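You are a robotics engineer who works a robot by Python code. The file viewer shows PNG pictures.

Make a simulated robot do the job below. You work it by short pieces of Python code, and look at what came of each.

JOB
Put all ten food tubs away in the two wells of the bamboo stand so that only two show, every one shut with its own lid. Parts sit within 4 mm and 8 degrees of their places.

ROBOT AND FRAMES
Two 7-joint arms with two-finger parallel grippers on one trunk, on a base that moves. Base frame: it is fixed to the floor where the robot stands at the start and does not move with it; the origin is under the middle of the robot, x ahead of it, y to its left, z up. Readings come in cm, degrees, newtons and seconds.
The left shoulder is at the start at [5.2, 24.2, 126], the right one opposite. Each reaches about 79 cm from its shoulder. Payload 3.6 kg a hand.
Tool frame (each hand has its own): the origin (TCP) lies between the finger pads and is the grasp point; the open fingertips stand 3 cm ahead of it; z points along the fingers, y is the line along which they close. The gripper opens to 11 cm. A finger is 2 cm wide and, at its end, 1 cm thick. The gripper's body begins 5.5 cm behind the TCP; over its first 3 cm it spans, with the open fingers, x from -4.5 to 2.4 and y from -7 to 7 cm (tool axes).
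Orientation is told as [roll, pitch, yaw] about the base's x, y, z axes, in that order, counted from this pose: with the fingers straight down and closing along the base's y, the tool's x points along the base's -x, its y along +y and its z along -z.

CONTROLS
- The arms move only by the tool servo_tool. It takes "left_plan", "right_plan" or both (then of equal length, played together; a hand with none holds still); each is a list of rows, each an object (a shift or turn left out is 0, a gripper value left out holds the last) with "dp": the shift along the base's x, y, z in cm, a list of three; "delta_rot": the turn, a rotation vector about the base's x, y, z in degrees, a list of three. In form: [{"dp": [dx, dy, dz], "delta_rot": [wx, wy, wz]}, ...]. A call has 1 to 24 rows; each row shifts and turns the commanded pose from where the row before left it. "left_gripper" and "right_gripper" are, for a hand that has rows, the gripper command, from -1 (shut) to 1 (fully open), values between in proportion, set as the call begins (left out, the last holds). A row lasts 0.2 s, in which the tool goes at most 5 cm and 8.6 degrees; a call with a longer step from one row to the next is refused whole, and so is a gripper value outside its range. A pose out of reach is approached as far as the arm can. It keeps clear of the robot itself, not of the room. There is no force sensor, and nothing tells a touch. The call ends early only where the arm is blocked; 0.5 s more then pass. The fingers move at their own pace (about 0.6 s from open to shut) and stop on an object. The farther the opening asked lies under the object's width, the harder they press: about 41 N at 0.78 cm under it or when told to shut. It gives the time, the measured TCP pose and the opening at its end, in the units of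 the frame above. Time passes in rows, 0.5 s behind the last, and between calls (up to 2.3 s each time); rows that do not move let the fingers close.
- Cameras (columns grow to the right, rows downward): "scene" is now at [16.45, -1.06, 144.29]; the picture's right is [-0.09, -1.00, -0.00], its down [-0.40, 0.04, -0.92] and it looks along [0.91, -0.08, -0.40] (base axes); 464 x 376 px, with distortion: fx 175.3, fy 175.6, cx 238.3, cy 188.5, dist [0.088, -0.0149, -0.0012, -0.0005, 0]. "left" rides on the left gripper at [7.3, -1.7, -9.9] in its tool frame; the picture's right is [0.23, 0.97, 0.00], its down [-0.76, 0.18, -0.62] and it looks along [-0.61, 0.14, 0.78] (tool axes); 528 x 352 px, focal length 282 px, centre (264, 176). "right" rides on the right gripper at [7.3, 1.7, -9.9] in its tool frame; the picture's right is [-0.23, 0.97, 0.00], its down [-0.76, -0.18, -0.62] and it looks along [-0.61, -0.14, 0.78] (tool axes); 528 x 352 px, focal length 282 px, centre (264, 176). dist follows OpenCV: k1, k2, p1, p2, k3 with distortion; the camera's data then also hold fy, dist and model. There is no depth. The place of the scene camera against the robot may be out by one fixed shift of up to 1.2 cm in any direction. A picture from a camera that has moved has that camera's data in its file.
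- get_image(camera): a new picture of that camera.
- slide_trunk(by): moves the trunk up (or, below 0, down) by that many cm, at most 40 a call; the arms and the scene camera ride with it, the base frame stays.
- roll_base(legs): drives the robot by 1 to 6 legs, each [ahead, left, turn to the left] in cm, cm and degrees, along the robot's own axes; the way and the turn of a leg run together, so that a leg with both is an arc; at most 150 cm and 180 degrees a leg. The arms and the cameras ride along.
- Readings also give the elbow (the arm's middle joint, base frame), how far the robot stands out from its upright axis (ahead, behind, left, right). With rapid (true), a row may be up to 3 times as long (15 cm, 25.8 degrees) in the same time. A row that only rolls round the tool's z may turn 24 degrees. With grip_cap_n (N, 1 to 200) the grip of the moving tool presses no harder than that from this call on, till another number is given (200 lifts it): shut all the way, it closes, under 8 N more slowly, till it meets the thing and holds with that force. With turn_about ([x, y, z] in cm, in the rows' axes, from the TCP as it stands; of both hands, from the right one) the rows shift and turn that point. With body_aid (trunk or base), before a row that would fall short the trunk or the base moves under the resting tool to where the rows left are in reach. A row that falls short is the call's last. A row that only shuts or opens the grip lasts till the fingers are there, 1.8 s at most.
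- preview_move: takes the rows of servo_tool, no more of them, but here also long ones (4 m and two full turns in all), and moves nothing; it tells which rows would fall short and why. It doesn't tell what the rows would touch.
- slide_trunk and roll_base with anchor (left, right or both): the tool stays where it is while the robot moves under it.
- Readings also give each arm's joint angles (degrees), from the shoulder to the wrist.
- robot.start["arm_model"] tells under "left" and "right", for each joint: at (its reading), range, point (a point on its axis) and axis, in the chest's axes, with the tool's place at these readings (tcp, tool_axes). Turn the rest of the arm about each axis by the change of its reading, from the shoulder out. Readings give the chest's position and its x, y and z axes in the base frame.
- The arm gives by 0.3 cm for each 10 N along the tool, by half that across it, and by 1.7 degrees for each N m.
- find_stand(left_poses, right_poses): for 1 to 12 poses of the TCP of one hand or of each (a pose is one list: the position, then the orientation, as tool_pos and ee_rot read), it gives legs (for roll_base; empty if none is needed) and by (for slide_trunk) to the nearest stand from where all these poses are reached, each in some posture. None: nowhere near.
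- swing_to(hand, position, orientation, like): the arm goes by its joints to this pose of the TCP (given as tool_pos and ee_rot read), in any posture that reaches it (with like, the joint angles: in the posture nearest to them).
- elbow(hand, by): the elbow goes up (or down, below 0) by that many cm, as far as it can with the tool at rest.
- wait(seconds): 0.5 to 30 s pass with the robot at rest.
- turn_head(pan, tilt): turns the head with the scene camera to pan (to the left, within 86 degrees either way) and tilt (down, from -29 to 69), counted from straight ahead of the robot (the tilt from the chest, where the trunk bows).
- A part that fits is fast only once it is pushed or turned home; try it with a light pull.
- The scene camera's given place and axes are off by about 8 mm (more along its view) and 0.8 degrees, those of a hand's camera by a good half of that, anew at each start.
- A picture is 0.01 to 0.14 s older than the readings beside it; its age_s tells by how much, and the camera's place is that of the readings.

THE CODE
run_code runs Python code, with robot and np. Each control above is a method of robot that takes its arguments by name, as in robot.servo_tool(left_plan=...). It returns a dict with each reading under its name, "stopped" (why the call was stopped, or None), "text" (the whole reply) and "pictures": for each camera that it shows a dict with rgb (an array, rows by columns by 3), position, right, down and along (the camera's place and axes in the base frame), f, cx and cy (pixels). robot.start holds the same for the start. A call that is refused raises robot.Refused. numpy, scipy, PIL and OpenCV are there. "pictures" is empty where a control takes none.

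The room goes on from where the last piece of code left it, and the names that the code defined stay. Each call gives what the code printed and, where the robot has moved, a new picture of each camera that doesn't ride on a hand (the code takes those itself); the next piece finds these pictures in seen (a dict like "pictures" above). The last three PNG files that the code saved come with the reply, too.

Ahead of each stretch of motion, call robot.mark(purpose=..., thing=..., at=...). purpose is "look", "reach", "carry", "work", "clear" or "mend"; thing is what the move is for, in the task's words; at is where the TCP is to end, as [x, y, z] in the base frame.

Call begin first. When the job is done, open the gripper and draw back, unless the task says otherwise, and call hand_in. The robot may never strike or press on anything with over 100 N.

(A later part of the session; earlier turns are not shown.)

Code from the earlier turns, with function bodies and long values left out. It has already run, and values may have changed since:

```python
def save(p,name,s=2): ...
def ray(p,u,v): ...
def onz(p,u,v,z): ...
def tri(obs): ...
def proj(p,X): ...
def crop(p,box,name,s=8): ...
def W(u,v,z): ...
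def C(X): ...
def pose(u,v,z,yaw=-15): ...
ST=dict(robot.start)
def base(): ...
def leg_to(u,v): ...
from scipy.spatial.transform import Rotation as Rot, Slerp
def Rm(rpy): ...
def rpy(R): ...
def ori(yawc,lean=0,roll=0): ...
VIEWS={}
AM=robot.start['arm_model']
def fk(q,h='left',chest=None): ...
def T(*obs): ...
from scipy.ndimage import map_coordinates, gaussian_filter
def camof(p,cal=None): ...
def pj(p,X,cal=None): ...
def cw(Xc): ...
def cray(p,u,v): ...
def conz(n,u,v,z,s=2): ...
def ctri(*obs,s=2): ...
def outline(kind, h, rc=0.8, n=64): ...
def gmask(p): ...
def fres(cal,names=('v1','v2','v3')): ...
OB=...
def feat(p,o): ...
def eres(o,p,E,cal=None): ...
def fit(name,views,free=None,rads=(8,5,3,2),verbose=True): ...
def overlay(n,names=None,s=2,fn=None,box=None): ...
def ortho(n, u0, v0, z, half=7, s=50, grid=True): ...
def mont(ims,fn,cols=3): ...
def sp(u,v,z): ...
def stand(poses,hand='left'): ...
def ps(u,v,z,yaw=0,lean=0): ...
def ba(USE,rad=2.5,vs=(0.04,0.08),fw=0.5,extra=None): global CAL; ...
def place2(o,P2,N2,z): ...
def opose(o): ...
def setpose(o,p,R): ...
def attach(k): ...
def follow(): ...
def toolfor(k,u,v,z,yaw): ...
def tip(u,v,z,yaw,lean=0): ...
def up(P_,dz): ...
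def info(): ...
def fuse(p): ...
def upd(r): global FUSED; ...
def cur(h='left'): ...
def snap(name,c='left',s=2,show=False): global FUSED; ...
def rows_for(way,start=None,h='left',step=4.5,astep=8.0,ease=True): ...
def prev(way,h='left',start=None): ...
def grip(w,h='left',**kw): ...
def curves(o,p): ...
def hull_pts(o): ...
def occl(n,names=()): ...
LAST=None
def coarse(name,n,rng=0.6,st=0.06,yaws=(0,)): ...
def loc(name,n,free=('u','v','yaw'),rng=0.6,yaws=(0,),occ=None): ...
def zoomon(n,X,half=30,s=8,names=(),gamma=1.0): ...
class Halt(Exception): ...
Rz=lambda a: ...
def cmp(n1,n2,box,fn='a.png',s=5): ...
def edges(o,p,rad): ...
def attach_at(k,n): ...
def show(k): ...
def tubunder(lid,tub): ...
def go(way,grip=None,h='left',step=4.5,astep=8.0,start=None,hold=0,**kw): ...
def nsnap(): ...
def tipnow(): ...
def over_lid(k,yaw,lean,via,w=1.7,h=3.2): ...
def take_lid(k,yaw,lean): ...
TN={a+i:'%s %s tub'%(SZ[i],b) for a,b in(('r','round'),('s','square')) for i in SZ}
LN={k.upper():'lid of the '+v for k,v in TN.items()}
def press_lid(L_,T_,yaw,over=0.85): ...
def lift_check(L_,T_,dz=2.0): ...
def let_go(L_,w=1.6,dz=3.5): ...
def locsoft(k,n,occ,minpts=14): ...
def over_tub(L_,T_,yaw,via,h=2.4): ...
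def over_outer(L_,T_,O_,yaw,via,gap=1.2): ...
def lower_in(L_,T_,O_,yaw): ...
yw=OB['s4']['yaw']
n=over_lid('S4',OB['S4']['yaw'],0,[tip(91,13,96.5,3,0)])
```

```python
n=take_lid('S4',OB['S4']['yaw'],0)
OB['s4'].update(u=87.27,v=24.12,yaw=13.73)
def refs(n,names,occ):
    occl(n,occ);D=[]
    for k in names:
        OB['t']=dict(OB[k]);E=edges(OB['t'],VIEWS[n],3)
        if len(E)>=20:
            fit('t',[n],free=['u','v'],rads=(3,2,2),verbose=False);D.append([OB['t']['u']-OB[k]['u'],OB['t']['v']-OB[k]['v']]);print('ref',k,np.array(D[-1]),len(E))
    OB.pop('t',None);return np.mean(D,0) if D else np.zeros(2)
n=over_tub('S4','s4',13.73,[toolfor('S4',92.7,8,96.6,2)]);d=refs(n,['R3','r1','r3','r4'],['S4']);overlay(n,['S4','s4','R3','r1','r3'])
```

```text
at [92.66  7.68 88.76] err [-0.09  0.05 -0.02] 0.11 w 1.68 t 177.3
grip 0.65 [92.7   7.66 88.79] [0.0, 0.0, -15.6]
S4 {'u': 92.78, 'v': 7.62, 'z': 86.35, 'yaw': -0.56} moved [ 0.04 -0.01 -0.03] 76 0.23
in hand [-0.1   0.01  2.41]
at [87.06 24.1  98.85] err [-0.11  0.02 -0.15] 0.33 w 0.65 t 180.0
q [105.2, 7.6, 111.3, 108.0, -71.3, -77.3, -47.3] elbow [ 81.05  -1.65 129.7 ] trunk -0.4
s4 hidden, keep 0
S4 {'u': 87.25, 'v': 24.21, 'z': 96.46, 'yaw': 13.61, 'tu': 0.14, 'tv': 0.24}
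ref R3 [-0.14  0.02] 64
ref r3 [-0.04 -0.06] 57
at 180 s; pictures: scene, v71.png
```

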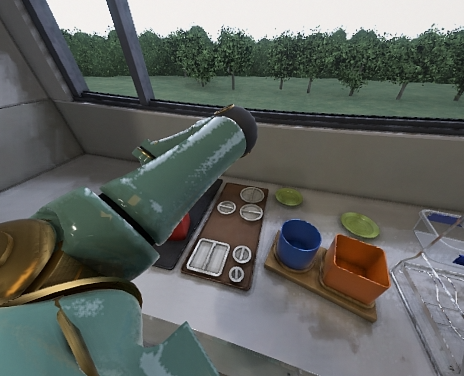

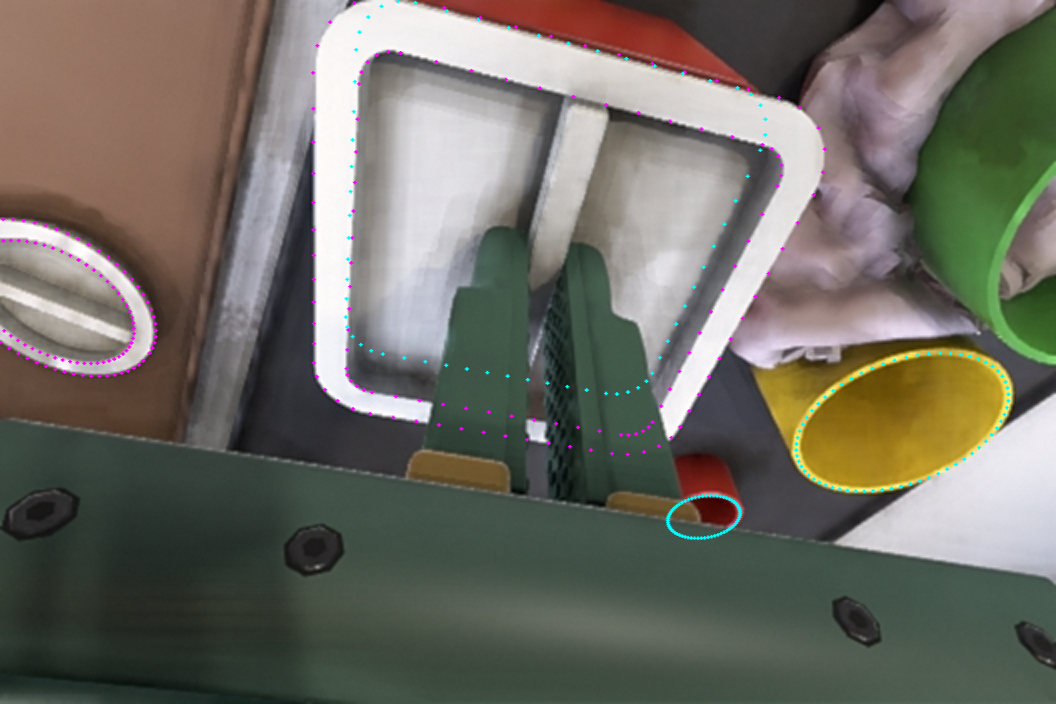

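```python
OB['s4']['u']+=0.4*d[0];OB['s4']['v']+=0.4*d[1]
press_lid('S4','s4',13.73);lift_check('S4','s4')
```

```text
at [87.17 24.05 97.02] err [ 0.03 -0.03  0.42] 0.2 w 0.65 t 181.8
S4 {'u': 87.31, 'v': 24.12, 'z': 94.61, 'yaw': 13.72, 'tu': 0.02, 'tv': -0.19}
over rim 0.42
at [87.12 24.04 96.81] err [-0.02 -0.04  0.81] 0.22 w 0.65 t 182.9
S4 {'u': 87.25, 'v': 24.11, 'z': 94.47, 'yaw': 13.79, 'tu': 0.02, 'tv': -0.21}
over rim 0.28
at [87.14 23.95 99.12] err [ 0.   -0.13  0.24] 0.42 w 0.65 t 184.3
S4 {'u': 87.19, 'v': 24.07, 'z': 96.68, 'yaw': 14.1, 'tu': 0.03, 'tv': -0.16}
at 184 s; pictures: scene, lift.png
```

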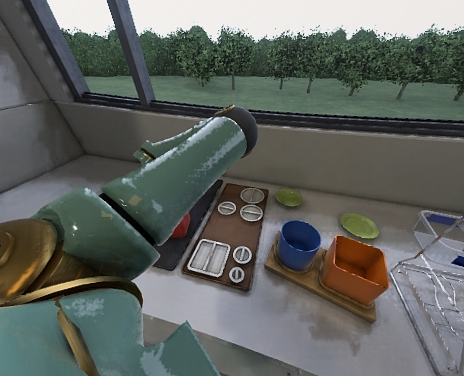

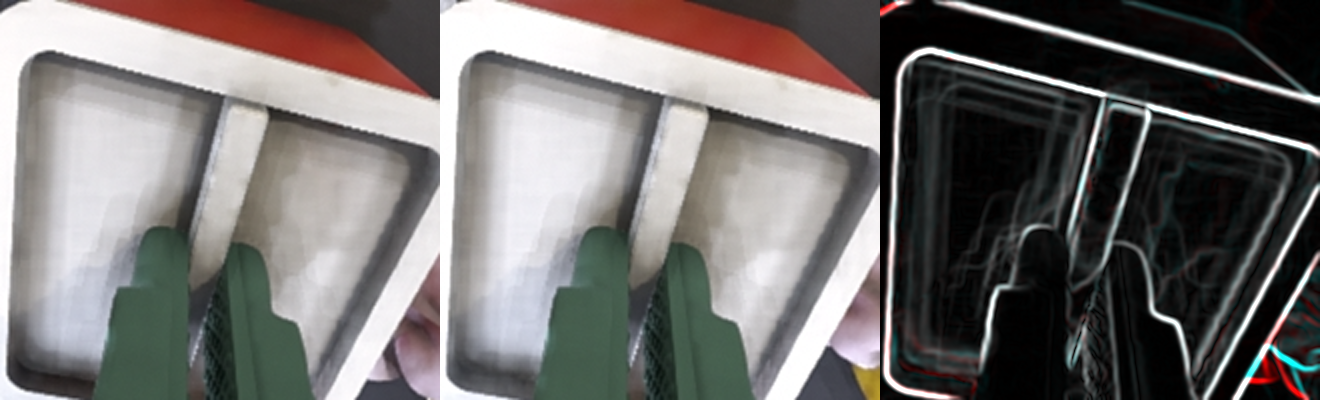

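```python
OB['s5']['yaw']+=90;print(OB['s5'],OB['r5'])
yw=OB['s5']['yaw'];o=OB['s5']
via=[toolfor('S4',87.2,22,100,13),toolfor('S4',87,2,108.7,3)]
Tg=toolfor('S4',o['u'],o['v'],108.6,yw)
print(prev(via+[Tg,up(Tg,-12)]))
print(robot.preview_move(left_plan=rows_for(via+[Tg],step=4))['text'])
```

```text
{'type': 'tub', 'kind': 'S', 'u': 83.27055811766364, 'v': -35.548469150435054, 'z': 98.36831096650835, 'h': 5.66354361410329, 'yaw': -13.001519210641916, 'rc': 1.2943604410148546, 'tu': 0, 'tv': 0} {'type': 'tub', 'kind': 'R', 'u': 86.83105394742462, 'v': -20.937873712006038, 'z': 98.4662308305102, 'h': 5.640808595994389, 'tu': 0.010304858354701279, 'tv': 0.023595695463575626, 'yaw': -45.0925791937121, 'H': 10.627279272790805}
left hand would fall short: row 4, 5, 6, 7 (row 4: joint 2, 3 at its end (1 is at the shoulder); short by 5.4 cm and 3.0 degrees; another posture of the arm reaches the last pose; with body_aid the robot looks for a place from which the rows are in reach)
left hand would fall short: row 9, 10, 11, 12, 13, 14, 15, 16, 17, 18 (row 9: joint 2, 3 at its end (1 is at the shoulder); short by 0.6 cm and 0.0 degrees; another posture of the arm reaches the last pose; with body_aid the robot looks for a place from which the rows are in reach)
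at 184 s; pictures: scene
```

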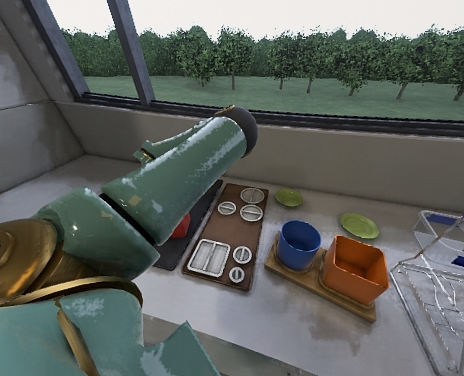

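```python
RG=np.array(AM['left']['range'])
def fkfast(q,h='left',chest=None):
    m=AM[h];R=np.eye(3);t=np.zeros(3);pts=[];axs=[]
    for i in range(7):
        a=np.array(m['axis'][i]);a/=np.linalg.norm(a);pt=np.array(m['point'][i]);pts.append(R@pt+t);axs.append(R@a)
        th=np.radians(q[i]-m['at'][i]);K=np.array([[0,-a[2],a[1]],[a[2],0,-a[0]],[-a[1],a[0],0]]);Ri=np.eye(3)+np.sin(th)*K+(1-np.cos(th))*K@K
        t=t+R@(pt-Ri@pt);R=R@Ri
    cp,cR=chest if chest is not None else (np.array(ST['chest position']),np.array(ST['chest axes']).T)
    p=cp+cR@(R@np.array(m['tcp'])+t);pts=np.array(pts)@cR.T+cp;axs=np.array(axs)@cR.T
    J=np.vstack([np.cross(axs,p-pts).T,axs.T*30])
    return p,cR@R@np.array(m['tool_axes']).T,pts,J
def ik(q,P_,h='left',chest=None,it=30):
    q=np.array(q,float)
    for _ in range(it):
        p,R,pts,J=fkfast(q,h,chest);e=np.r_[P_[0]-p,30*Rot.from_matrix(P_[1]@R.T).as_rotvec()]
        if np.linalg.norm(e)<0.01: break
        dq=J.T@np.linalg.solve(J@J.T+0.5*np.eye(6),e);dq*=min(1,0.25/np.abs(dq).max());q+=np.degrees(dq)
    return q,np.linalg.norm(e)
def track(q,way,start=None,h='left'):
    p,R=start or cur(h)
    for r in rows_for(way,(p,R),h,step=2,astep=5,ease=False):
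        p=p+r['dp'];R=Rot.from_rotvec(r['delta_rot'],degrees=True).as_matrix()@R;q,e=ik(q,(p,R),h)
    return q,e
def selfmotion(q,P_,sgn,n=60,st=6,h='left'):
    out=[];prevn=None
    for _ in range(n):
        p,R,pts,J=fkfast(q,h);v=np.linalg.svd(J)[2][-1]
        if prevn is None: v=v*np.sign(v[2])*sgn
        elif v@prevn<0: v=-v
        prevn=v;q,e=ik(q+st*v,P_,h);out.append((q.copy(),C(fkfast(q,h)[2][3]),bool(((q>=RG[:,0])&(q<=RG[:,1])).all())))
    return out
for P_ in[toolfor('S4',104,12,97,5)]:
    q,e=track(ST['left_joint angles'],[P_]);print(q,e)
    for i,(qq,el,ok) in enumerate(selfmotion(q,P_,-1,n=70)):
        if i%4==0: print(qq.round(0),el.round(0),ok)
for via in([toolfor('S4',104,12,97,5),toolfor('S4',104,-5,99,-5),toolfor('S4',100,-25,108.6,-10)],[toolfor('S4',106,12,96,5),toolfor('S4',106,-15,97,-10),toolfor('S4',100,-30,108.6,-10)]):
    print(prev(via+[Tg]))
```

```text
[100.89   5.81 115.35  67.05 -83.04 -81.46  -9.92] 0.0006029237111478056
[ 99.   5. 112.  67. -79. -84. -10.] [ 81.  -3. 127.] True
[ 92.   3. 101.  67. -63. -94.  -6.] [ 80.  -4. 124.] True
[  85.    2.   89.   67.  -47. -105.   -1.] [ 80.  -4. 121.] True
[  78.    3.   79.   67.  -31. -115.    6.] [ 79.  -3. 117.] True
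[  71.    5.   69.   67.  -15. -125.   15.] [ 79.  -2. 115.] True
[  66.    8.   59.   67.    2. -134.   25.] [ 78.  -0. 112.] True
[  61.   11.   51.   67.   18. -142.   36.] [ 78.   2. 111.] True
[  56.   15.   42.   67.   35. -150.   47.] [ 78.   4. 109.] True
[  53.   20.   34.   67.   52. -156.   59.] [ 77.   7. 108.] True
[  49.   26.   24.   67.   69. -158.   70.] [ 77.  10. 108.] True
[  46.   35.   11.   67.   84. -153.   76.] [ 77.  14. 109.] True
[  45.   45.   -5.   67.   94. -141.   77.] [ 77.  18. 111.] True
[  48.   53.  -21.   67.  101. -129.   75.] [ 77.  21. 114.] True
[  55.   60.  -39.   67.  106. -118.   72.] [ 77.  23. 117.] True
[  65.   64.  -58.   67.  111. -108.   70.] [ 78.  24. 119.] True
[  76.   66.  -76.   67.  116. -101.   67.] [ 78.  24. 122.] True
[ 88.  66. -95.  67. 120. -94.  64.] [ 78.  24. 124.] True
[ 100.   65. -114.   67.  125.  -87.   61.] [ 79.  24. 126.] True
left hand would fall short: row 7, 8 (row 7: joint 2, 6 at its end (1 is at the shoulder); short by 1.3 cm and 0.0 degrees; another posture of the arm reaches the last pose; with body_aid the robot looks for a place from which the rows are in reach)
left hand would fall short: row 6, 8 (row 6: the arm is stretched; short by 6.3 cm and 0.0 degrees; another posture of the arm reaches the last pose; with body_aid the robot looks for a place from which the rows are in reach)
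at 184 s; pictures: scene
```

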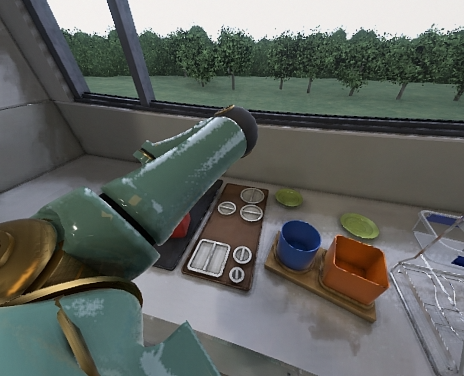

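```python
robot.mark(purpose='carry',thing='fourth square tub, shut',at=up(Tg,-11.6)[0].tolist())
A=toolfor('S4',105.5,10,97.2,3)
go([A],step=4);info()
r=upd(robot.elbow(hand='left',by=-22));info();print(C(cur()[0]-A[0]))
via=[toolfor('S4',100,-4,101,-3),toolfor('S4',98,-14,108.7,-8),toolfor('S4',88,-30,108.7,yw)]
print(prev(via+[Tg,up(Tg,-12)]))
print(robot.preview_move(left_plan=rows_for(via+[Tg],step=4))['text'])
```

```text
at [105.5   10.22  99.44] err [ 0.1   0.24 -0.17] 0.37 w 0.65 t 186.3
q [99.5, 6.1, 114.3, 61.2, -81.9, -84.0, -6.1] elbow [ 80.95  -2.45 127.34] trunk 0.3
clock: 188.3
left_tool_pos: [104.53, -17.46, 99.42]
left_ee_rot: [-0.2, 0.1, -12.1]
left_gripper_width: 0.65
left_joint angles: [61.4, 13.6, 44.0, 61.5, 25.4, -143.0, 40.6]
left_elbow: [76.34, -17.71, 110.98]
left hand out of reach, approached as far as the arm can: row 1
right_tool_pos: [32.84, -75.82, 112.99]
right_ee_rot: [0.0, 0.1, -45.3]
right_gripper_width: 11.0
right_joint angles: [90.2, 72.0, -72.6, 108.5, 138.7, -128.6, 82.7]
right_elbow: [5.59, -68.79, 125.61]
trunk travel left (down, up): [-37.3, 39.0]
robot x, y, heading: [30.43, -18.97, -45.6]
stands out: [55.9, 30.6, 59.5, 59.8]
chest position: [33.0, -21.29, 125.9]
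chest axes: [[0.7003, -0.708, -0.091], [0.7109, 0.7033, -0.0005], [0.0644, -0.0644, 0.9958]]
head pan, tilt: [44.9, 38.0]
q [61.4, 13.6, 44.0, 61.5, 25.4, -143.0, 40.6] elbow [ 78.37   2.8  110.87] trunk -0.1
[ 0.09  0.2  -0.19]
every row is in reach
every row is in reach
at 188 s; pictures: scene
```

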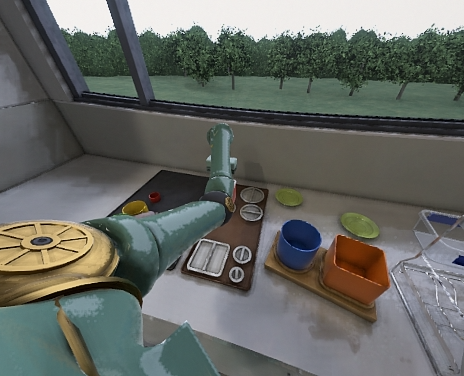

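```python
OB['s5']['z']=98.4;OB['r5']['z']=98.4
n=over_outer('S4','s4','s5',yw,via);overlay(n,['S4','s5','r5'])
OB['t']=dict(OB['r5']);loc('t',n,rng=0.3,occ=['S4','s4']);OB.pop('t');
```

```text
at [ 83.21 -35.9  111.07] err [ 0.04 -0.36  0.11] 0.22 w 0.65 t 194.4
q [92.8, 6.0, -76.8, 63.5, 125.8, -124.9, 117.6] elbow [ 78.59  -7.58 125.28] trunk 0.0
s5 hidden, keep 5
S4 {'u': 83.28, 'v': -35.87, 'z': 108.68, 'yaw': -12.89, 'tu': -0.16, 'tv': 0.04}
t {'u': 86.72, 'v': -20.97, 'z': 98.4, 'tu': 0.01, 'tv': 0.02, 'yaw': -45.09} moved [-0.11 -0.03  0.  ] 37 0.12
at 194 s; pictures: scene, v75.png
```

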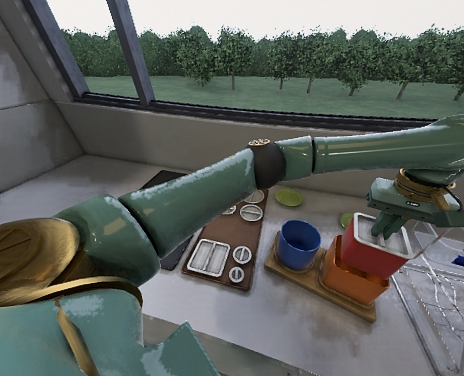

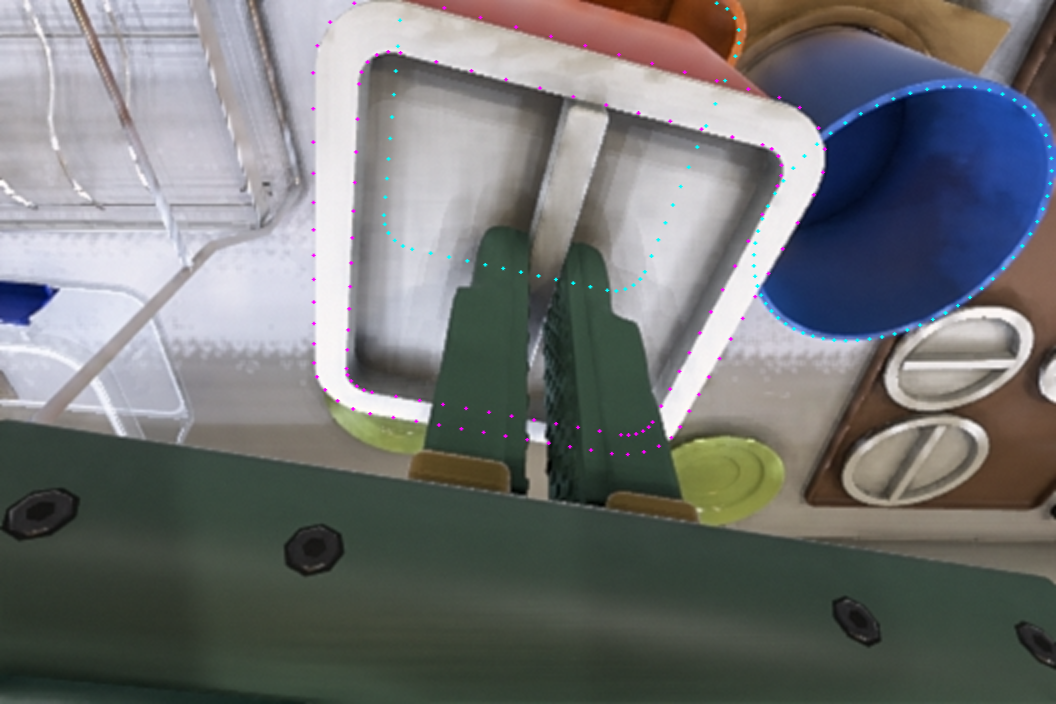

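```python
OB['s5'].update(u=83.19,v=-35.56);OB['r5'].update(u=86.7,v=-20.95)
go([toolfor('S4',83.19,-35.56,108.1,yw)],step=0.6);n=nsnap();show('S4')
n=lower_in('S4','s4','s5',yw);overlay(n,['S4','s5','r5'])
n=let_go('S4',dz=4.5);loc('s5',n,free=('u','v','yaw'),rng=0.2);loc('S4',n,free=('u','v','yaw'),rng=0.2);overlay(n,['S4','s5'])
```

```text
at [ 83.13 -35.47 110.5 ] err [ 0.05  0.07 -0.01] 0.53 w 0.65 t 195.5
S4 {'u': 83.19, 'v': -35.48, 'z': 107.99, 'yaw': -13.47, 'tu': 0.25, 'tv': 0.16}
at [ 83.19 -35.45 108.73] err [ 0.1   0.1  -0.03] 0.17 w 0.65 t 196.8
at [ 82.94 -35.65 101.54] err [-0.15 -0.1   0.03] 0.45 w 0.65 t 198.3
s5 {'u': 83.25, 'v': -35.48, 'z': 98.4, 'yaw': -13.0, 'tu': 0, 'tv': 0} moved [0.06 0.08 0.  ] 29 0.54
S4 {'u': 83.1, 'v': -35.68, 'z': 99.16, 'yaw': -12.91, 'tu': 0.06, 'tv': -0.37}
at [ 83.12 -35.6   99.34] err [-0.01 -0.11  0.08] 0.27 w 0.65 t 199.7
S4 {'u': 83.17, 'v': -35.56, 'z': 96.88, 'yaw': -12.96, 'tu': -0.19, 'tv': 0.08}
s5 {'u': 83.19, 'v': -35.53, 'z': 98.4, 'yaw': -13.0, 'tu': 0, 'tv': 0} moved [-0.04 -0.03  0.  ] 24 0.22
grip 1.58 [ 83.14 -35.54  99.29] [-0.3, 0.0, -28.0]
at [ 83.01 -35.53 103.86] err [-0.12 -0.03  0.1 ] 0.17 w 1.58 t 201.8
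s5 {'u': 83.04, 'v': -35.53, 'z': 98.4, 'yaw': -12.44, 'tu': 0, 'tv': 0} moved [-0.15 -0.    0.  ] 32 0.54
S4 {'u': 83.18, 'v': -35.56, 'z': 96.88, 'yaw': -13.24, 'tu': -0.19, 'tv': 0.08} moved [0.01 0.   0.  ] 74 0.16
at 202 s; pictures: scene, v78.png, v79.png
```

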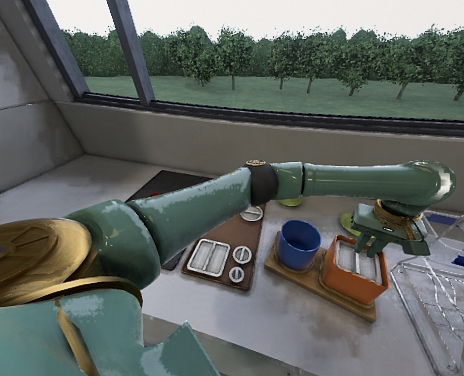

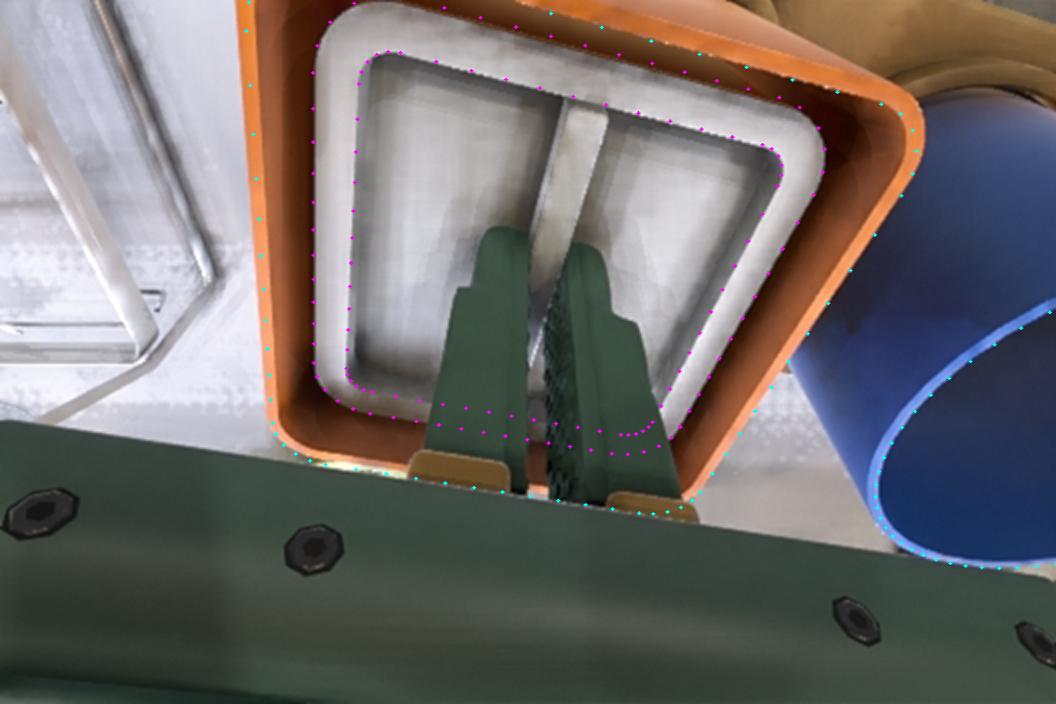

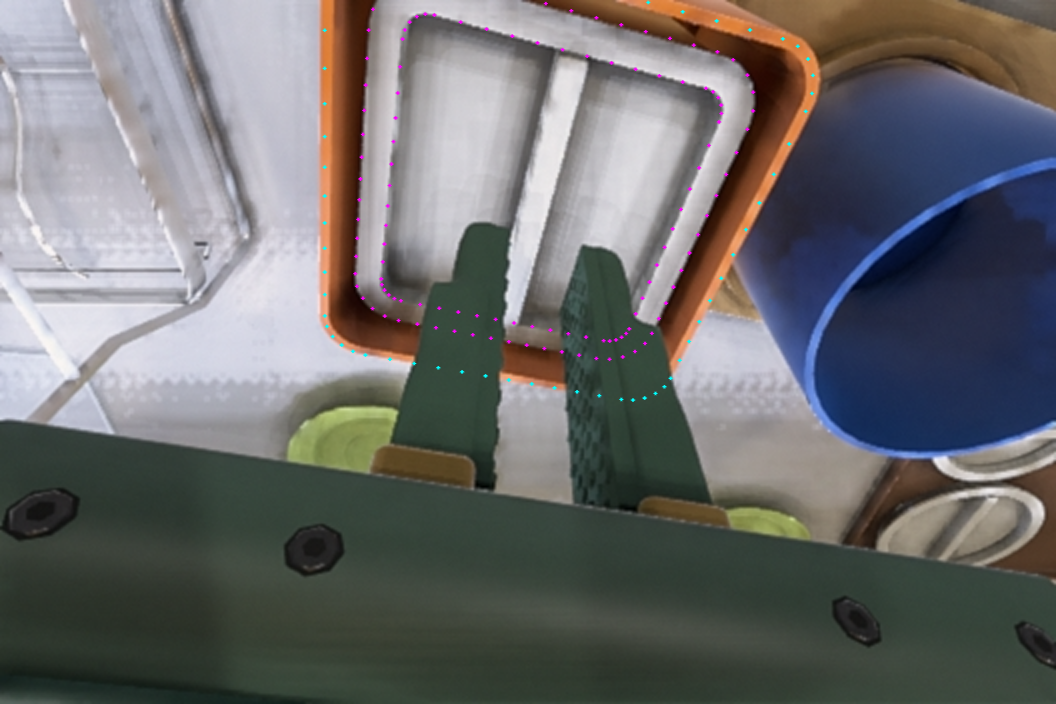

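```python
for nn in('v78','v79'):
    occl(nn,[]);loc('s5',nn,free=('u','v','z','yaw'),rng=0)
loc('S4','v79',free=('u','v','z','yaw'),rng=0);loc('r5','v79',free=('u','v','z'),rng=0)
n=over_lid('S5',OB['S5']['yaw'],0,[tip(82,-20,102,-10),tip(80,-4,100.5,-3)]);overlay(n,['S5','R1','R2'])
n=take_lid('S5',OB['S5']['yaw'],0)
```

```text
s5 {'u': 83.03, 'v': -35.56, 'z': 98.25, 'yaw': -12.94, 'tu': 0, 'tv': 0} moved [-0.01 -0.02 -0.15] 35 0.09
s5 {'u': 83.01, 'v': -35.54, 'z': 98.29, 'yaw': -12.94, 'tu': 0, 'tv': 0} moved [-0.01  0.02  0.04] 33 0.12
S4 {'u': 83.17, 'v': -35.56, 'z': 96.92, 'yaw': -13.19, 'tu': -0.19, 'tv': 0.08} moved [-0.01 -0.    0.03] 74 0.15
r5 {'u': 86.64, 'v': -20.99, 'z': 98.39, 'tu': 0.01, 'tv': 0.02, 'yaw': -45.09} moved [-0.06 -0.04 -0.01] 36 0.12
at [79.48  6.86 92.03] err [-0.08  0.01  0.05] 0.24 w 1.7 t 205.1
q [55.6, 84.9, -80.5, 128.0, 91.4, -81.7, 100.2] elbow [ 71.04  32.24 122.37] trunk -0.2
S5 {'u': 79.57, 'v': 6.85, 'z': 86.38, 'yaw': -0.47} moved [0.01 0.   0.  ] 69 0.27
at [79.76  6.92 88.81] err [0.19 0.07 0.03] 0.15 w 1.7 t 206.3
grip 0.68 [79.76  6.94 88.85] [0.2, -0.3, -15.4]
S5 {'u': 79.62, 'v': 6.95, 'z': 86.39, 'yaw': -0.28} moved [0.06 0.1  0.01] 74 0.42
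in hand [0.07 0.01 2.42]
at 207 s; pictures: scene, v80.png
```

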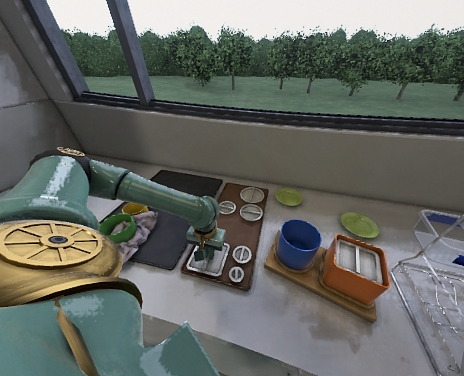

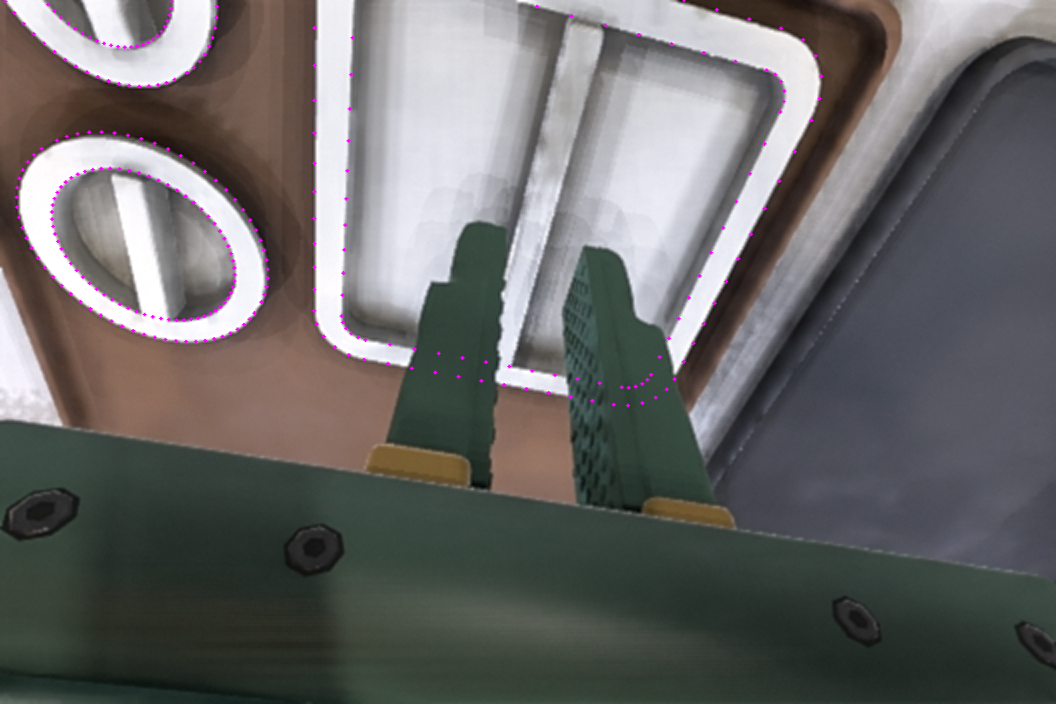

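```python
OB['s5'].update(u=83.03,v=-35.55,z=98.31,yaw=-13.0)
n=over_tub('S5','s5',-13.0,[up(cur(),5),toolfor('S5',80,-4,101.3,-4),toolfor('S5',82.5,-30,101.5,-12)])
occl(n,['S5']);OB['t']=dict(OB['r5']);loc('t',n,free=('u','v','z'),rng=0.2);d=np.array([OB['t'][k]-OB['r5'][k] for k in'uvz']);OB.pop('t');overlay(n,['S5','s5','r5'])
```

```text
at [ 83.1  -35.69 103.04] err [ 0.01 -0.12 -0.09] 0.49 w 0.68 t 210.5
q [83.4, 6.2, -76.6, 64.0, 113.8, -117.9, 112.3] elbow [ 78.31  -7.22 120.2 ] trunk 0.1
s5 hidden, keep 0
S5 {'u': 83.01, 'v': -35.6, 'z': 100.6, 'yaw': -13.35, 'tu': 0.3, 'tv': 0.31}
t {'u': 86.63, 'v': -20.99, 'z': 98.41, 'tu': 0.01, 'tv': 0.02, 'yaw': -45.09} moved [-0.01 -0.    0.02] 33 0.09
at 211 s; pictures: scene, v82.png
```

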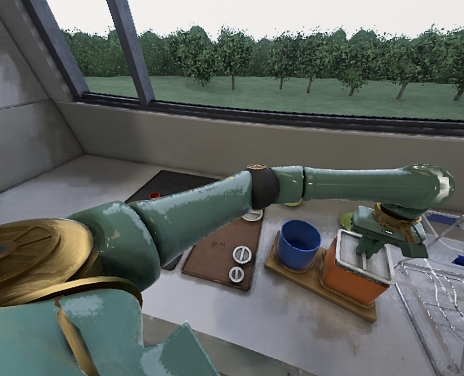

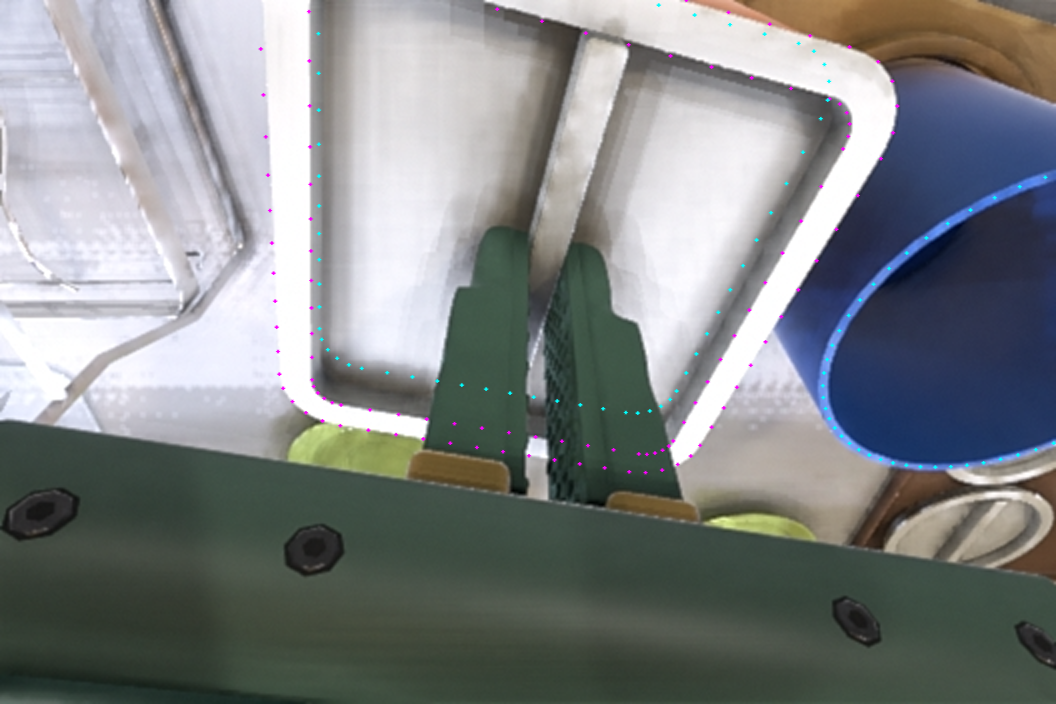

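```python
OB['s5']['z']=98.35
n1,n2=press_lid('S5','s5',-13.0);zs=cur()[0][2]
n=lift_check('S5','s5',dz=0.6);cmp(n2,n,(300,0,528,240),s=2,fn='lift.png')
```

```text
at [ 83.14 -35.51 101.25] err [0.06 0.06 0.48] 0.19 w 0.68 t 212.3
S5 {'u': 83.08, 'v': -35.47, 'z': 98.79, 'yaw': -12.92, 'tu': -0.12, 'tv': -0.03}
over rim 0.44
at [ 83.14 -35.57 101.12] err [ 0.05 -0.    0.95] 0.22 w 0.68 t 213.6
S5 {'u': 83.08, 'v': -35.53, 'z': 98.67, 'yaw': -12.82, 'tu': -0.07, 'tv': 0.11}
over rim 0.32
at [ 83.14 -35.68 101.7 ] err [ 0.05 -0.11  0.01] 0.32 w 0.68 t 214.9
S5 {'u': 83.12, 'v': -35.61, 'z': 99.24, 'yaw': -12.82, 'tu': -0.03, 'tv': -0.17}
at 215 s; pictures: scene, lift.png
```

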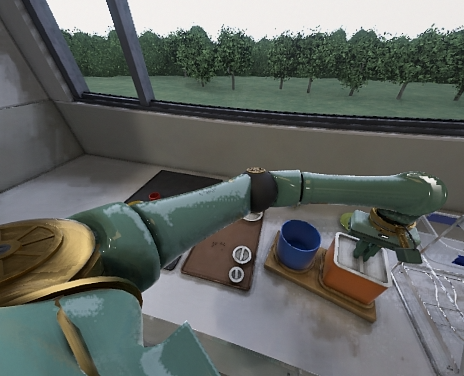

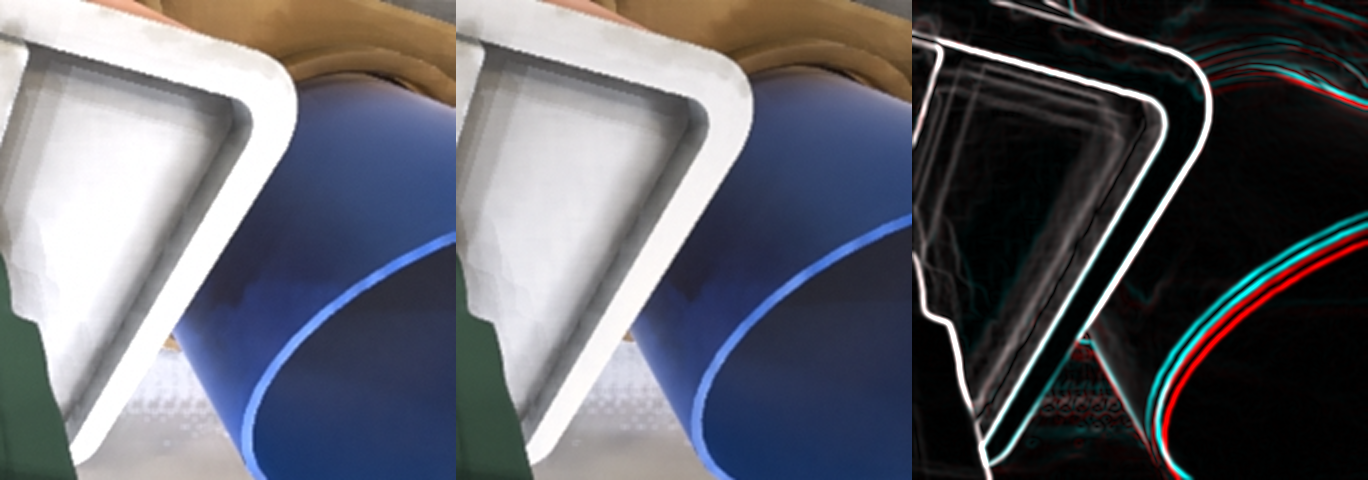

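```python
snap('sa','scene')
go([up(LAST,-0.85)],start=LAST,step=0.5,hold=1);snap('sb','scene');n=nsnap();show('S5')
cmp('sa','sb',(310,215,410,325),s=4,fn='a.png')
n=let_go('S5',dz=4.5);loc('S5',n,free=('u','v','yaw','z','tu','tv'),rng=0.2);overlay(n,['S5','r5'])
```

```text
at [ 83.04 -35.51 101.2 ] err [-0.05  0.07  0.36] 0.12 w 0.68 t 216.4
S5 {'u': 83.01, 'v': -35.46, 'z': 98.7, 'yaw': -12.89, 'tu': -0.1, 'tv': -0.07}
grip 1.59 [ 83.11 -35.5  101.07] [0.0, -0.4, -28.0]
at [ 83.18 -35.64 105.36] err [ 0.09 -0.06  0.02] 0.1 w 1.58 t 218.6
S5 {'u': 83.12, 'v': -35.49, 'z': 98.6, 'yaw': -13.21, 'tu': -0.25, 'tv': -0.25} moved [ 0.12 -0.03 -0.1 ] 66 0.3
at 219 s; pictures: scene, a.png, v87.png
```

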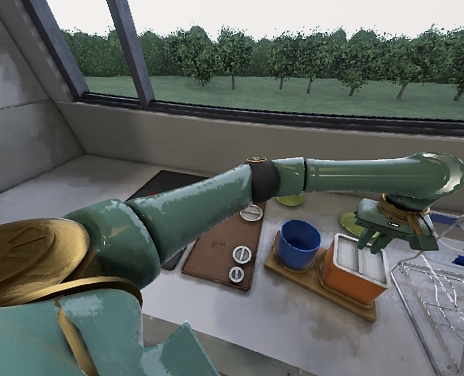

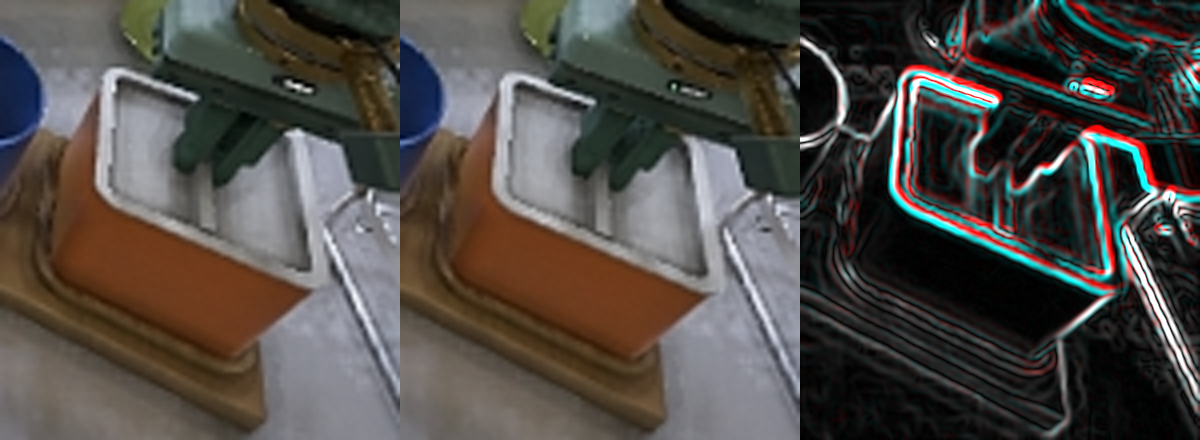

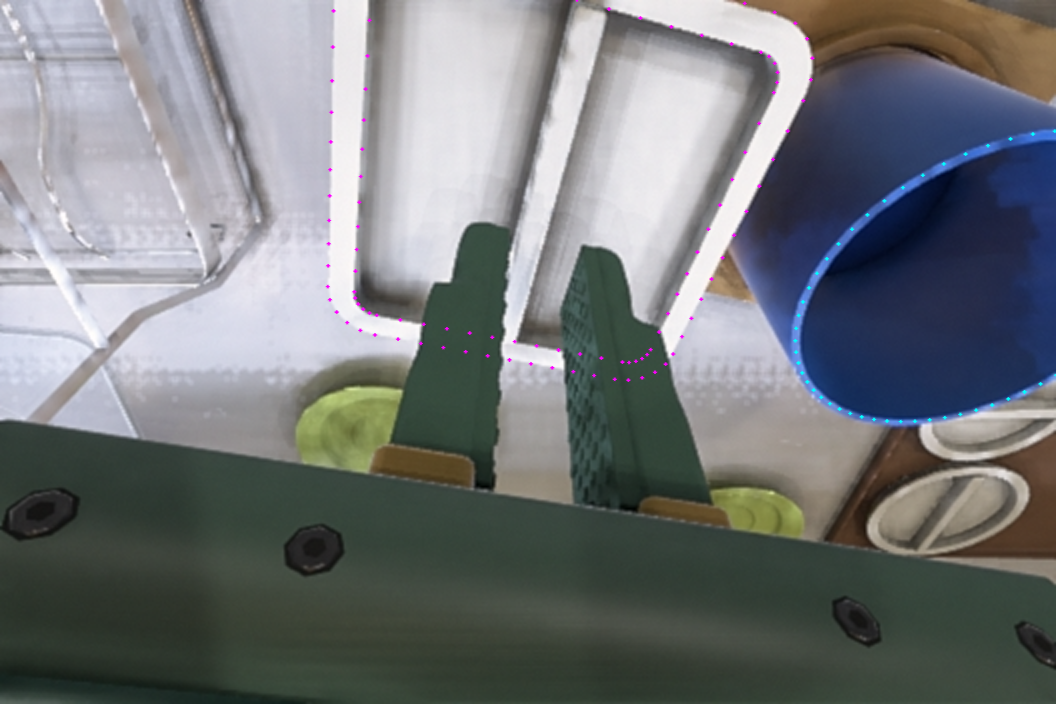

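```python
def baryaw(k,n,ys=None):
    o=OB[k];p=VIEWS[n];F=gaussian_filter(p['rgb'].astype(float).mean(2),0.5);m=gmask(p);r=o['h']-0.85-0.3
    ys=np.arange(-90,90,0.5) if ys is None else ys;sc=[]
    t=np.linspace(-r,r,40)
    for y in ys:
        a=np.radians(y);d=np.array([np.cos(a),np.sin(a)]);e=np.array([-d[1],d[0]]);val=[];ok=np.ones(len(t),bool)
        for off in(-0.5,-0.3,0.3,0.5):
            X=cw(np.c_[np.array([o['u'],o['v']])+t[:,None]*d+off*e,np.full(len(t),o['z']+0.2)]);q=pj(p,X)
            ok&=(q[:,0]>1)&(q[:,0]<527)&(q[:,1]>1)&(q[:,1]<351);qq=np.clip(q,0,[527,351]).astype(int);ok&=m[qq[:,1],qq[:,0]]==0
            val.append(map_coordinates(F,[q[:,1]-.5,q[:,0]-.5],order=1))
        sc.append((val[1]-val[0]+val[2]-val[3])[ok].sum()/(ok.sum()+5))
    sc=gaussian_filter(np.array(sc),1.5);j=np.argmax(sc);return float(ys[j]),round(float(sc[j]),1)
for k,vs in dict(R1=['v1','v80'],R2=['v0','v1','v59','v80'],R3=['v0','v1','v4','v65','v71'],R4=['v0','v1','v59','v75'],R5=['v0','v49','v8','v75','v10']).items():
    print(k,[baryaw(k,n) for n in vs])
```

```text
R1 [(7.5, 163.8), (9.5, 174.0)]
R2 [(0.0, 149.8), (-0.5, 164.5), (-1.0, 167.8), (-0.5, 189.6)]
R3 [(85.5, 83.0), (85.5, 80.9), (85.5, 126.7), (85.5, 109.2), (87.0, 81.1)]
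R4 [(-88.0, 68.9), (-88.0, 84.2), (-87.0, 82.4), (-90.0, 75.8)]
R5 [(-34.0, 2.5), (-0.5, 59.5), (-1.0, 43.8), (-0.5, 44.2), (-0.5, 52.6)]
at 219 s; pictures: none, as the robot has not moved
```

```python
for k,y in dict(R1=9,R2=-0.5,R3=85.5,R4=92,R5=-0.5).items(): OB[k]['yaw']=y
n=over_lid('R1',9,22,[tip(80,-16,102,-5,0),tip(79,-6,95,5,10)],w=1.5,h=2.6);print(baryaw('R1',n));overlay(n,['R1','R2'],s=3)
```

```text
at [74.8  -3.76 91.54] err [0.08 0.11 0.  ] 0.27 w 1.58 t 221.6
q [57.4, 59.1, -91.0, 139.5, 72.3, -116.9, 161.3] elbow [ 76.69  22.32 114.33] trunk -0.1
R1 {'u': 75.87, 'v': -3.69, 'z': 86.38, 'yaw': 9} moved [0.04 0.01 0.  ] 77 0.16
(11.5, 233.5)
at 222 s; pictures: scene, v88.png
```

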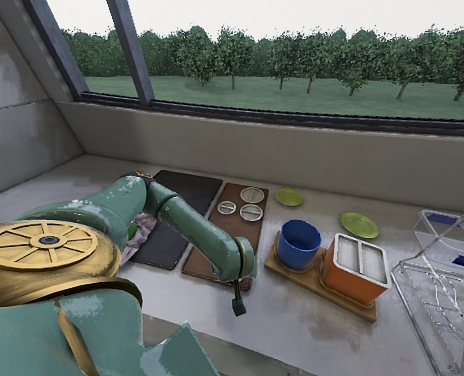

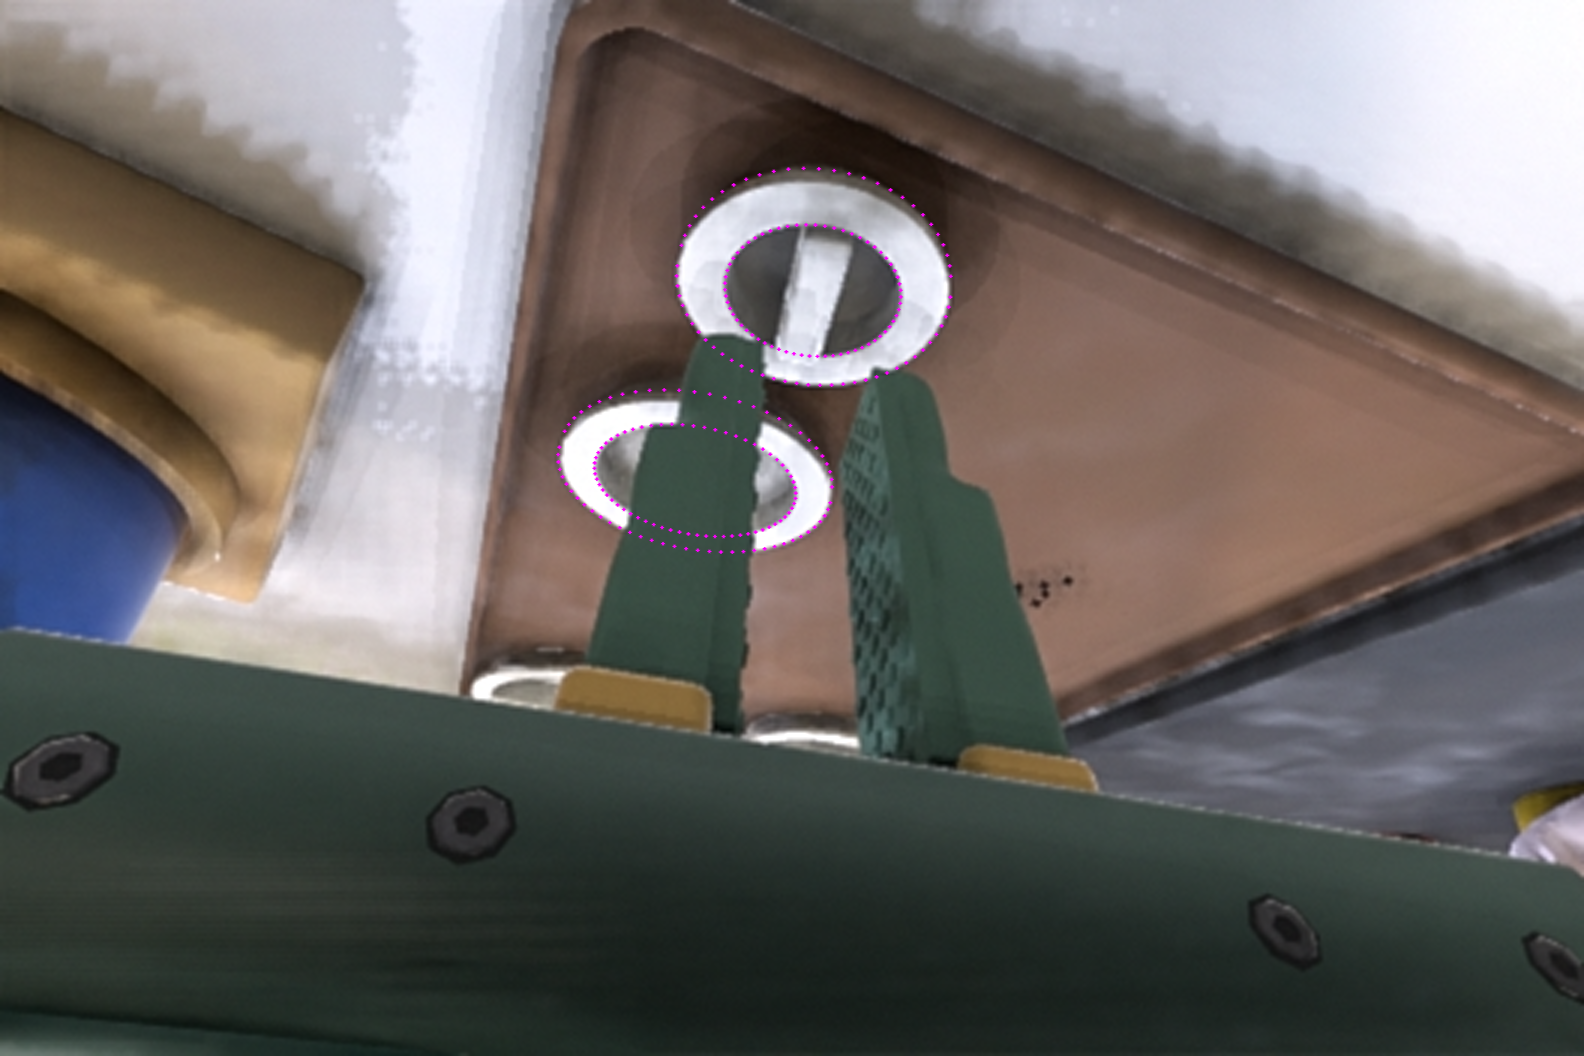

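```python
o=OB['R1'];o['yaw']=10.3;a=np.radians(10.3)
G=tip(o['u']+0.6*np.cos(a),o['v']+0.6*np.sin(a),86.38+0.375-0.45,10.3,22)
go([(*up(G,1.0),2),(*G,0.5)],hold=1);n1=nsnap();print(tipnow());loc('R1',n1,free=('u','v','z'),rng=0.3)
grip(0.8);n2=nsnap();print(tipnow());loc('R1',n2,free=('u','v','z'),rng=0.3)
mont([zoomon(n,W(o['u'],o['v'],86.4),52,6,['R1']) for n in[n1,n2]],'a.png',2)
```

```text
at [75.16 -3.67 89.62] err [-0.19  0.11  0.53] 0.72 w 1.59 t 223.6
[76.31 -3.51 86.88]
R1 {'u': 75.89, 'v': -3.64, 'z': 86.39, 'yaw': 10.3} moved [0.03 0.05 0.01] 38 0.24
grip 0.81 [75.25 -3.75 89.3 ] [0.2, -22.4, -4.7]
[76.27 -3.54 86.5 ]
R1 {'u': 75.87, 'v': -3.59, 'z': 86.32, 'yaw': 10.3} moved [-0.03  0.05 -0.07] 27 0.18
at 225 s; pictures: scene, a.png
```

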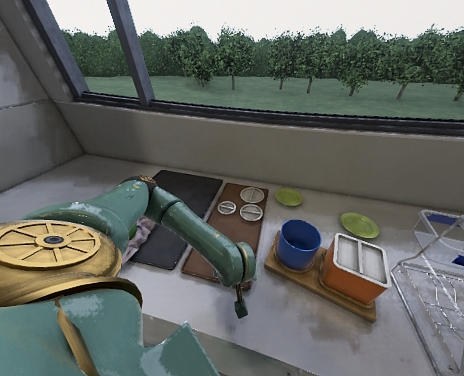

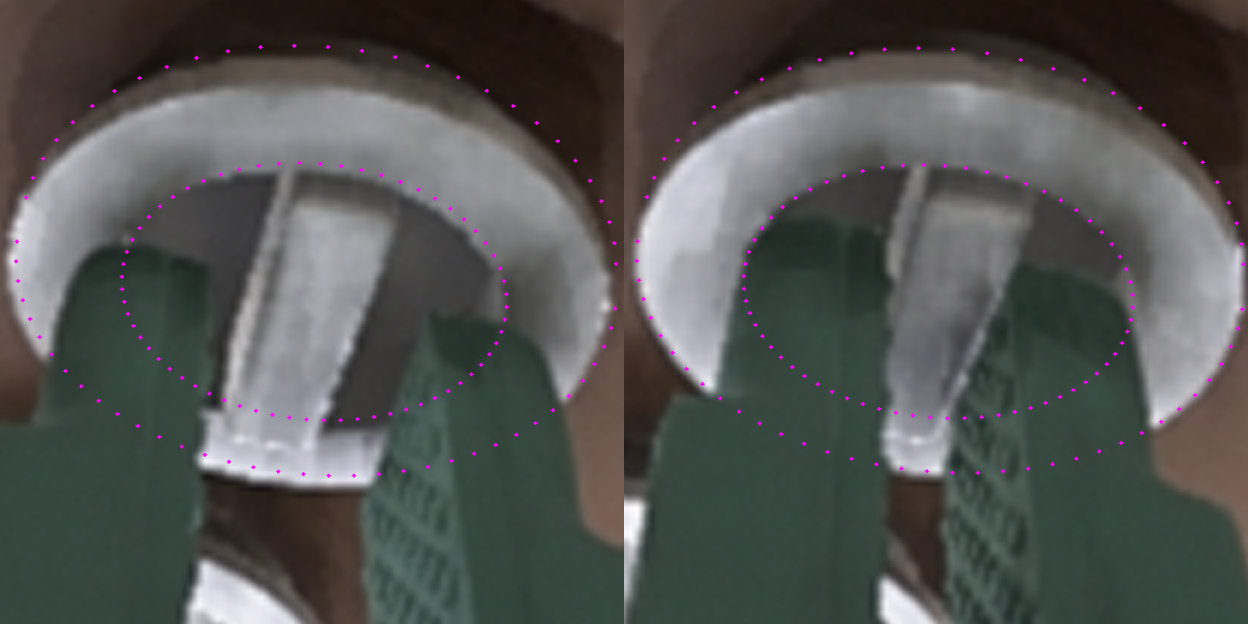

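```python
go([up(LAST,-0.1)],start=LAST,step=0.5,grip=0);n1=nsnap();print(tipnow());OB['R1']['z']=86.38;loc('R1',n1,free=('u','v'),rng=0.2);print(attach('R1'))
robot.mark(purpose='carry',thing=LN['R1'],at=W(100,41.5,91).tolist())
go([up(LAST,1.2),(LAST[0]+W(1.5,0.3,3),LAST[1])],start=LAST,step=1.5);n2=nsnap();cmp(n1,n2,(215,70,335,180),s=4)
```

```text
at [75.26 -3.79 89.27] err [-0.1  -0.01  0.28] 0.61 w 0.66 t 227.7
[76.36 -3.62 86.5 ]
R1 {'u': 75.92, 'v': -3.69, 'z': 86.38, 'yaw': 10.3} moved [ 0.05 -0.1   0.  ] 26 0.18
[0.46 0.01 2.94]
at [76.76 -3.48 92.06] err [-0.09 -0.    0.07] 0.44 w 0.66 t 229.2
at 229 s; pictures: scene, a.png
```

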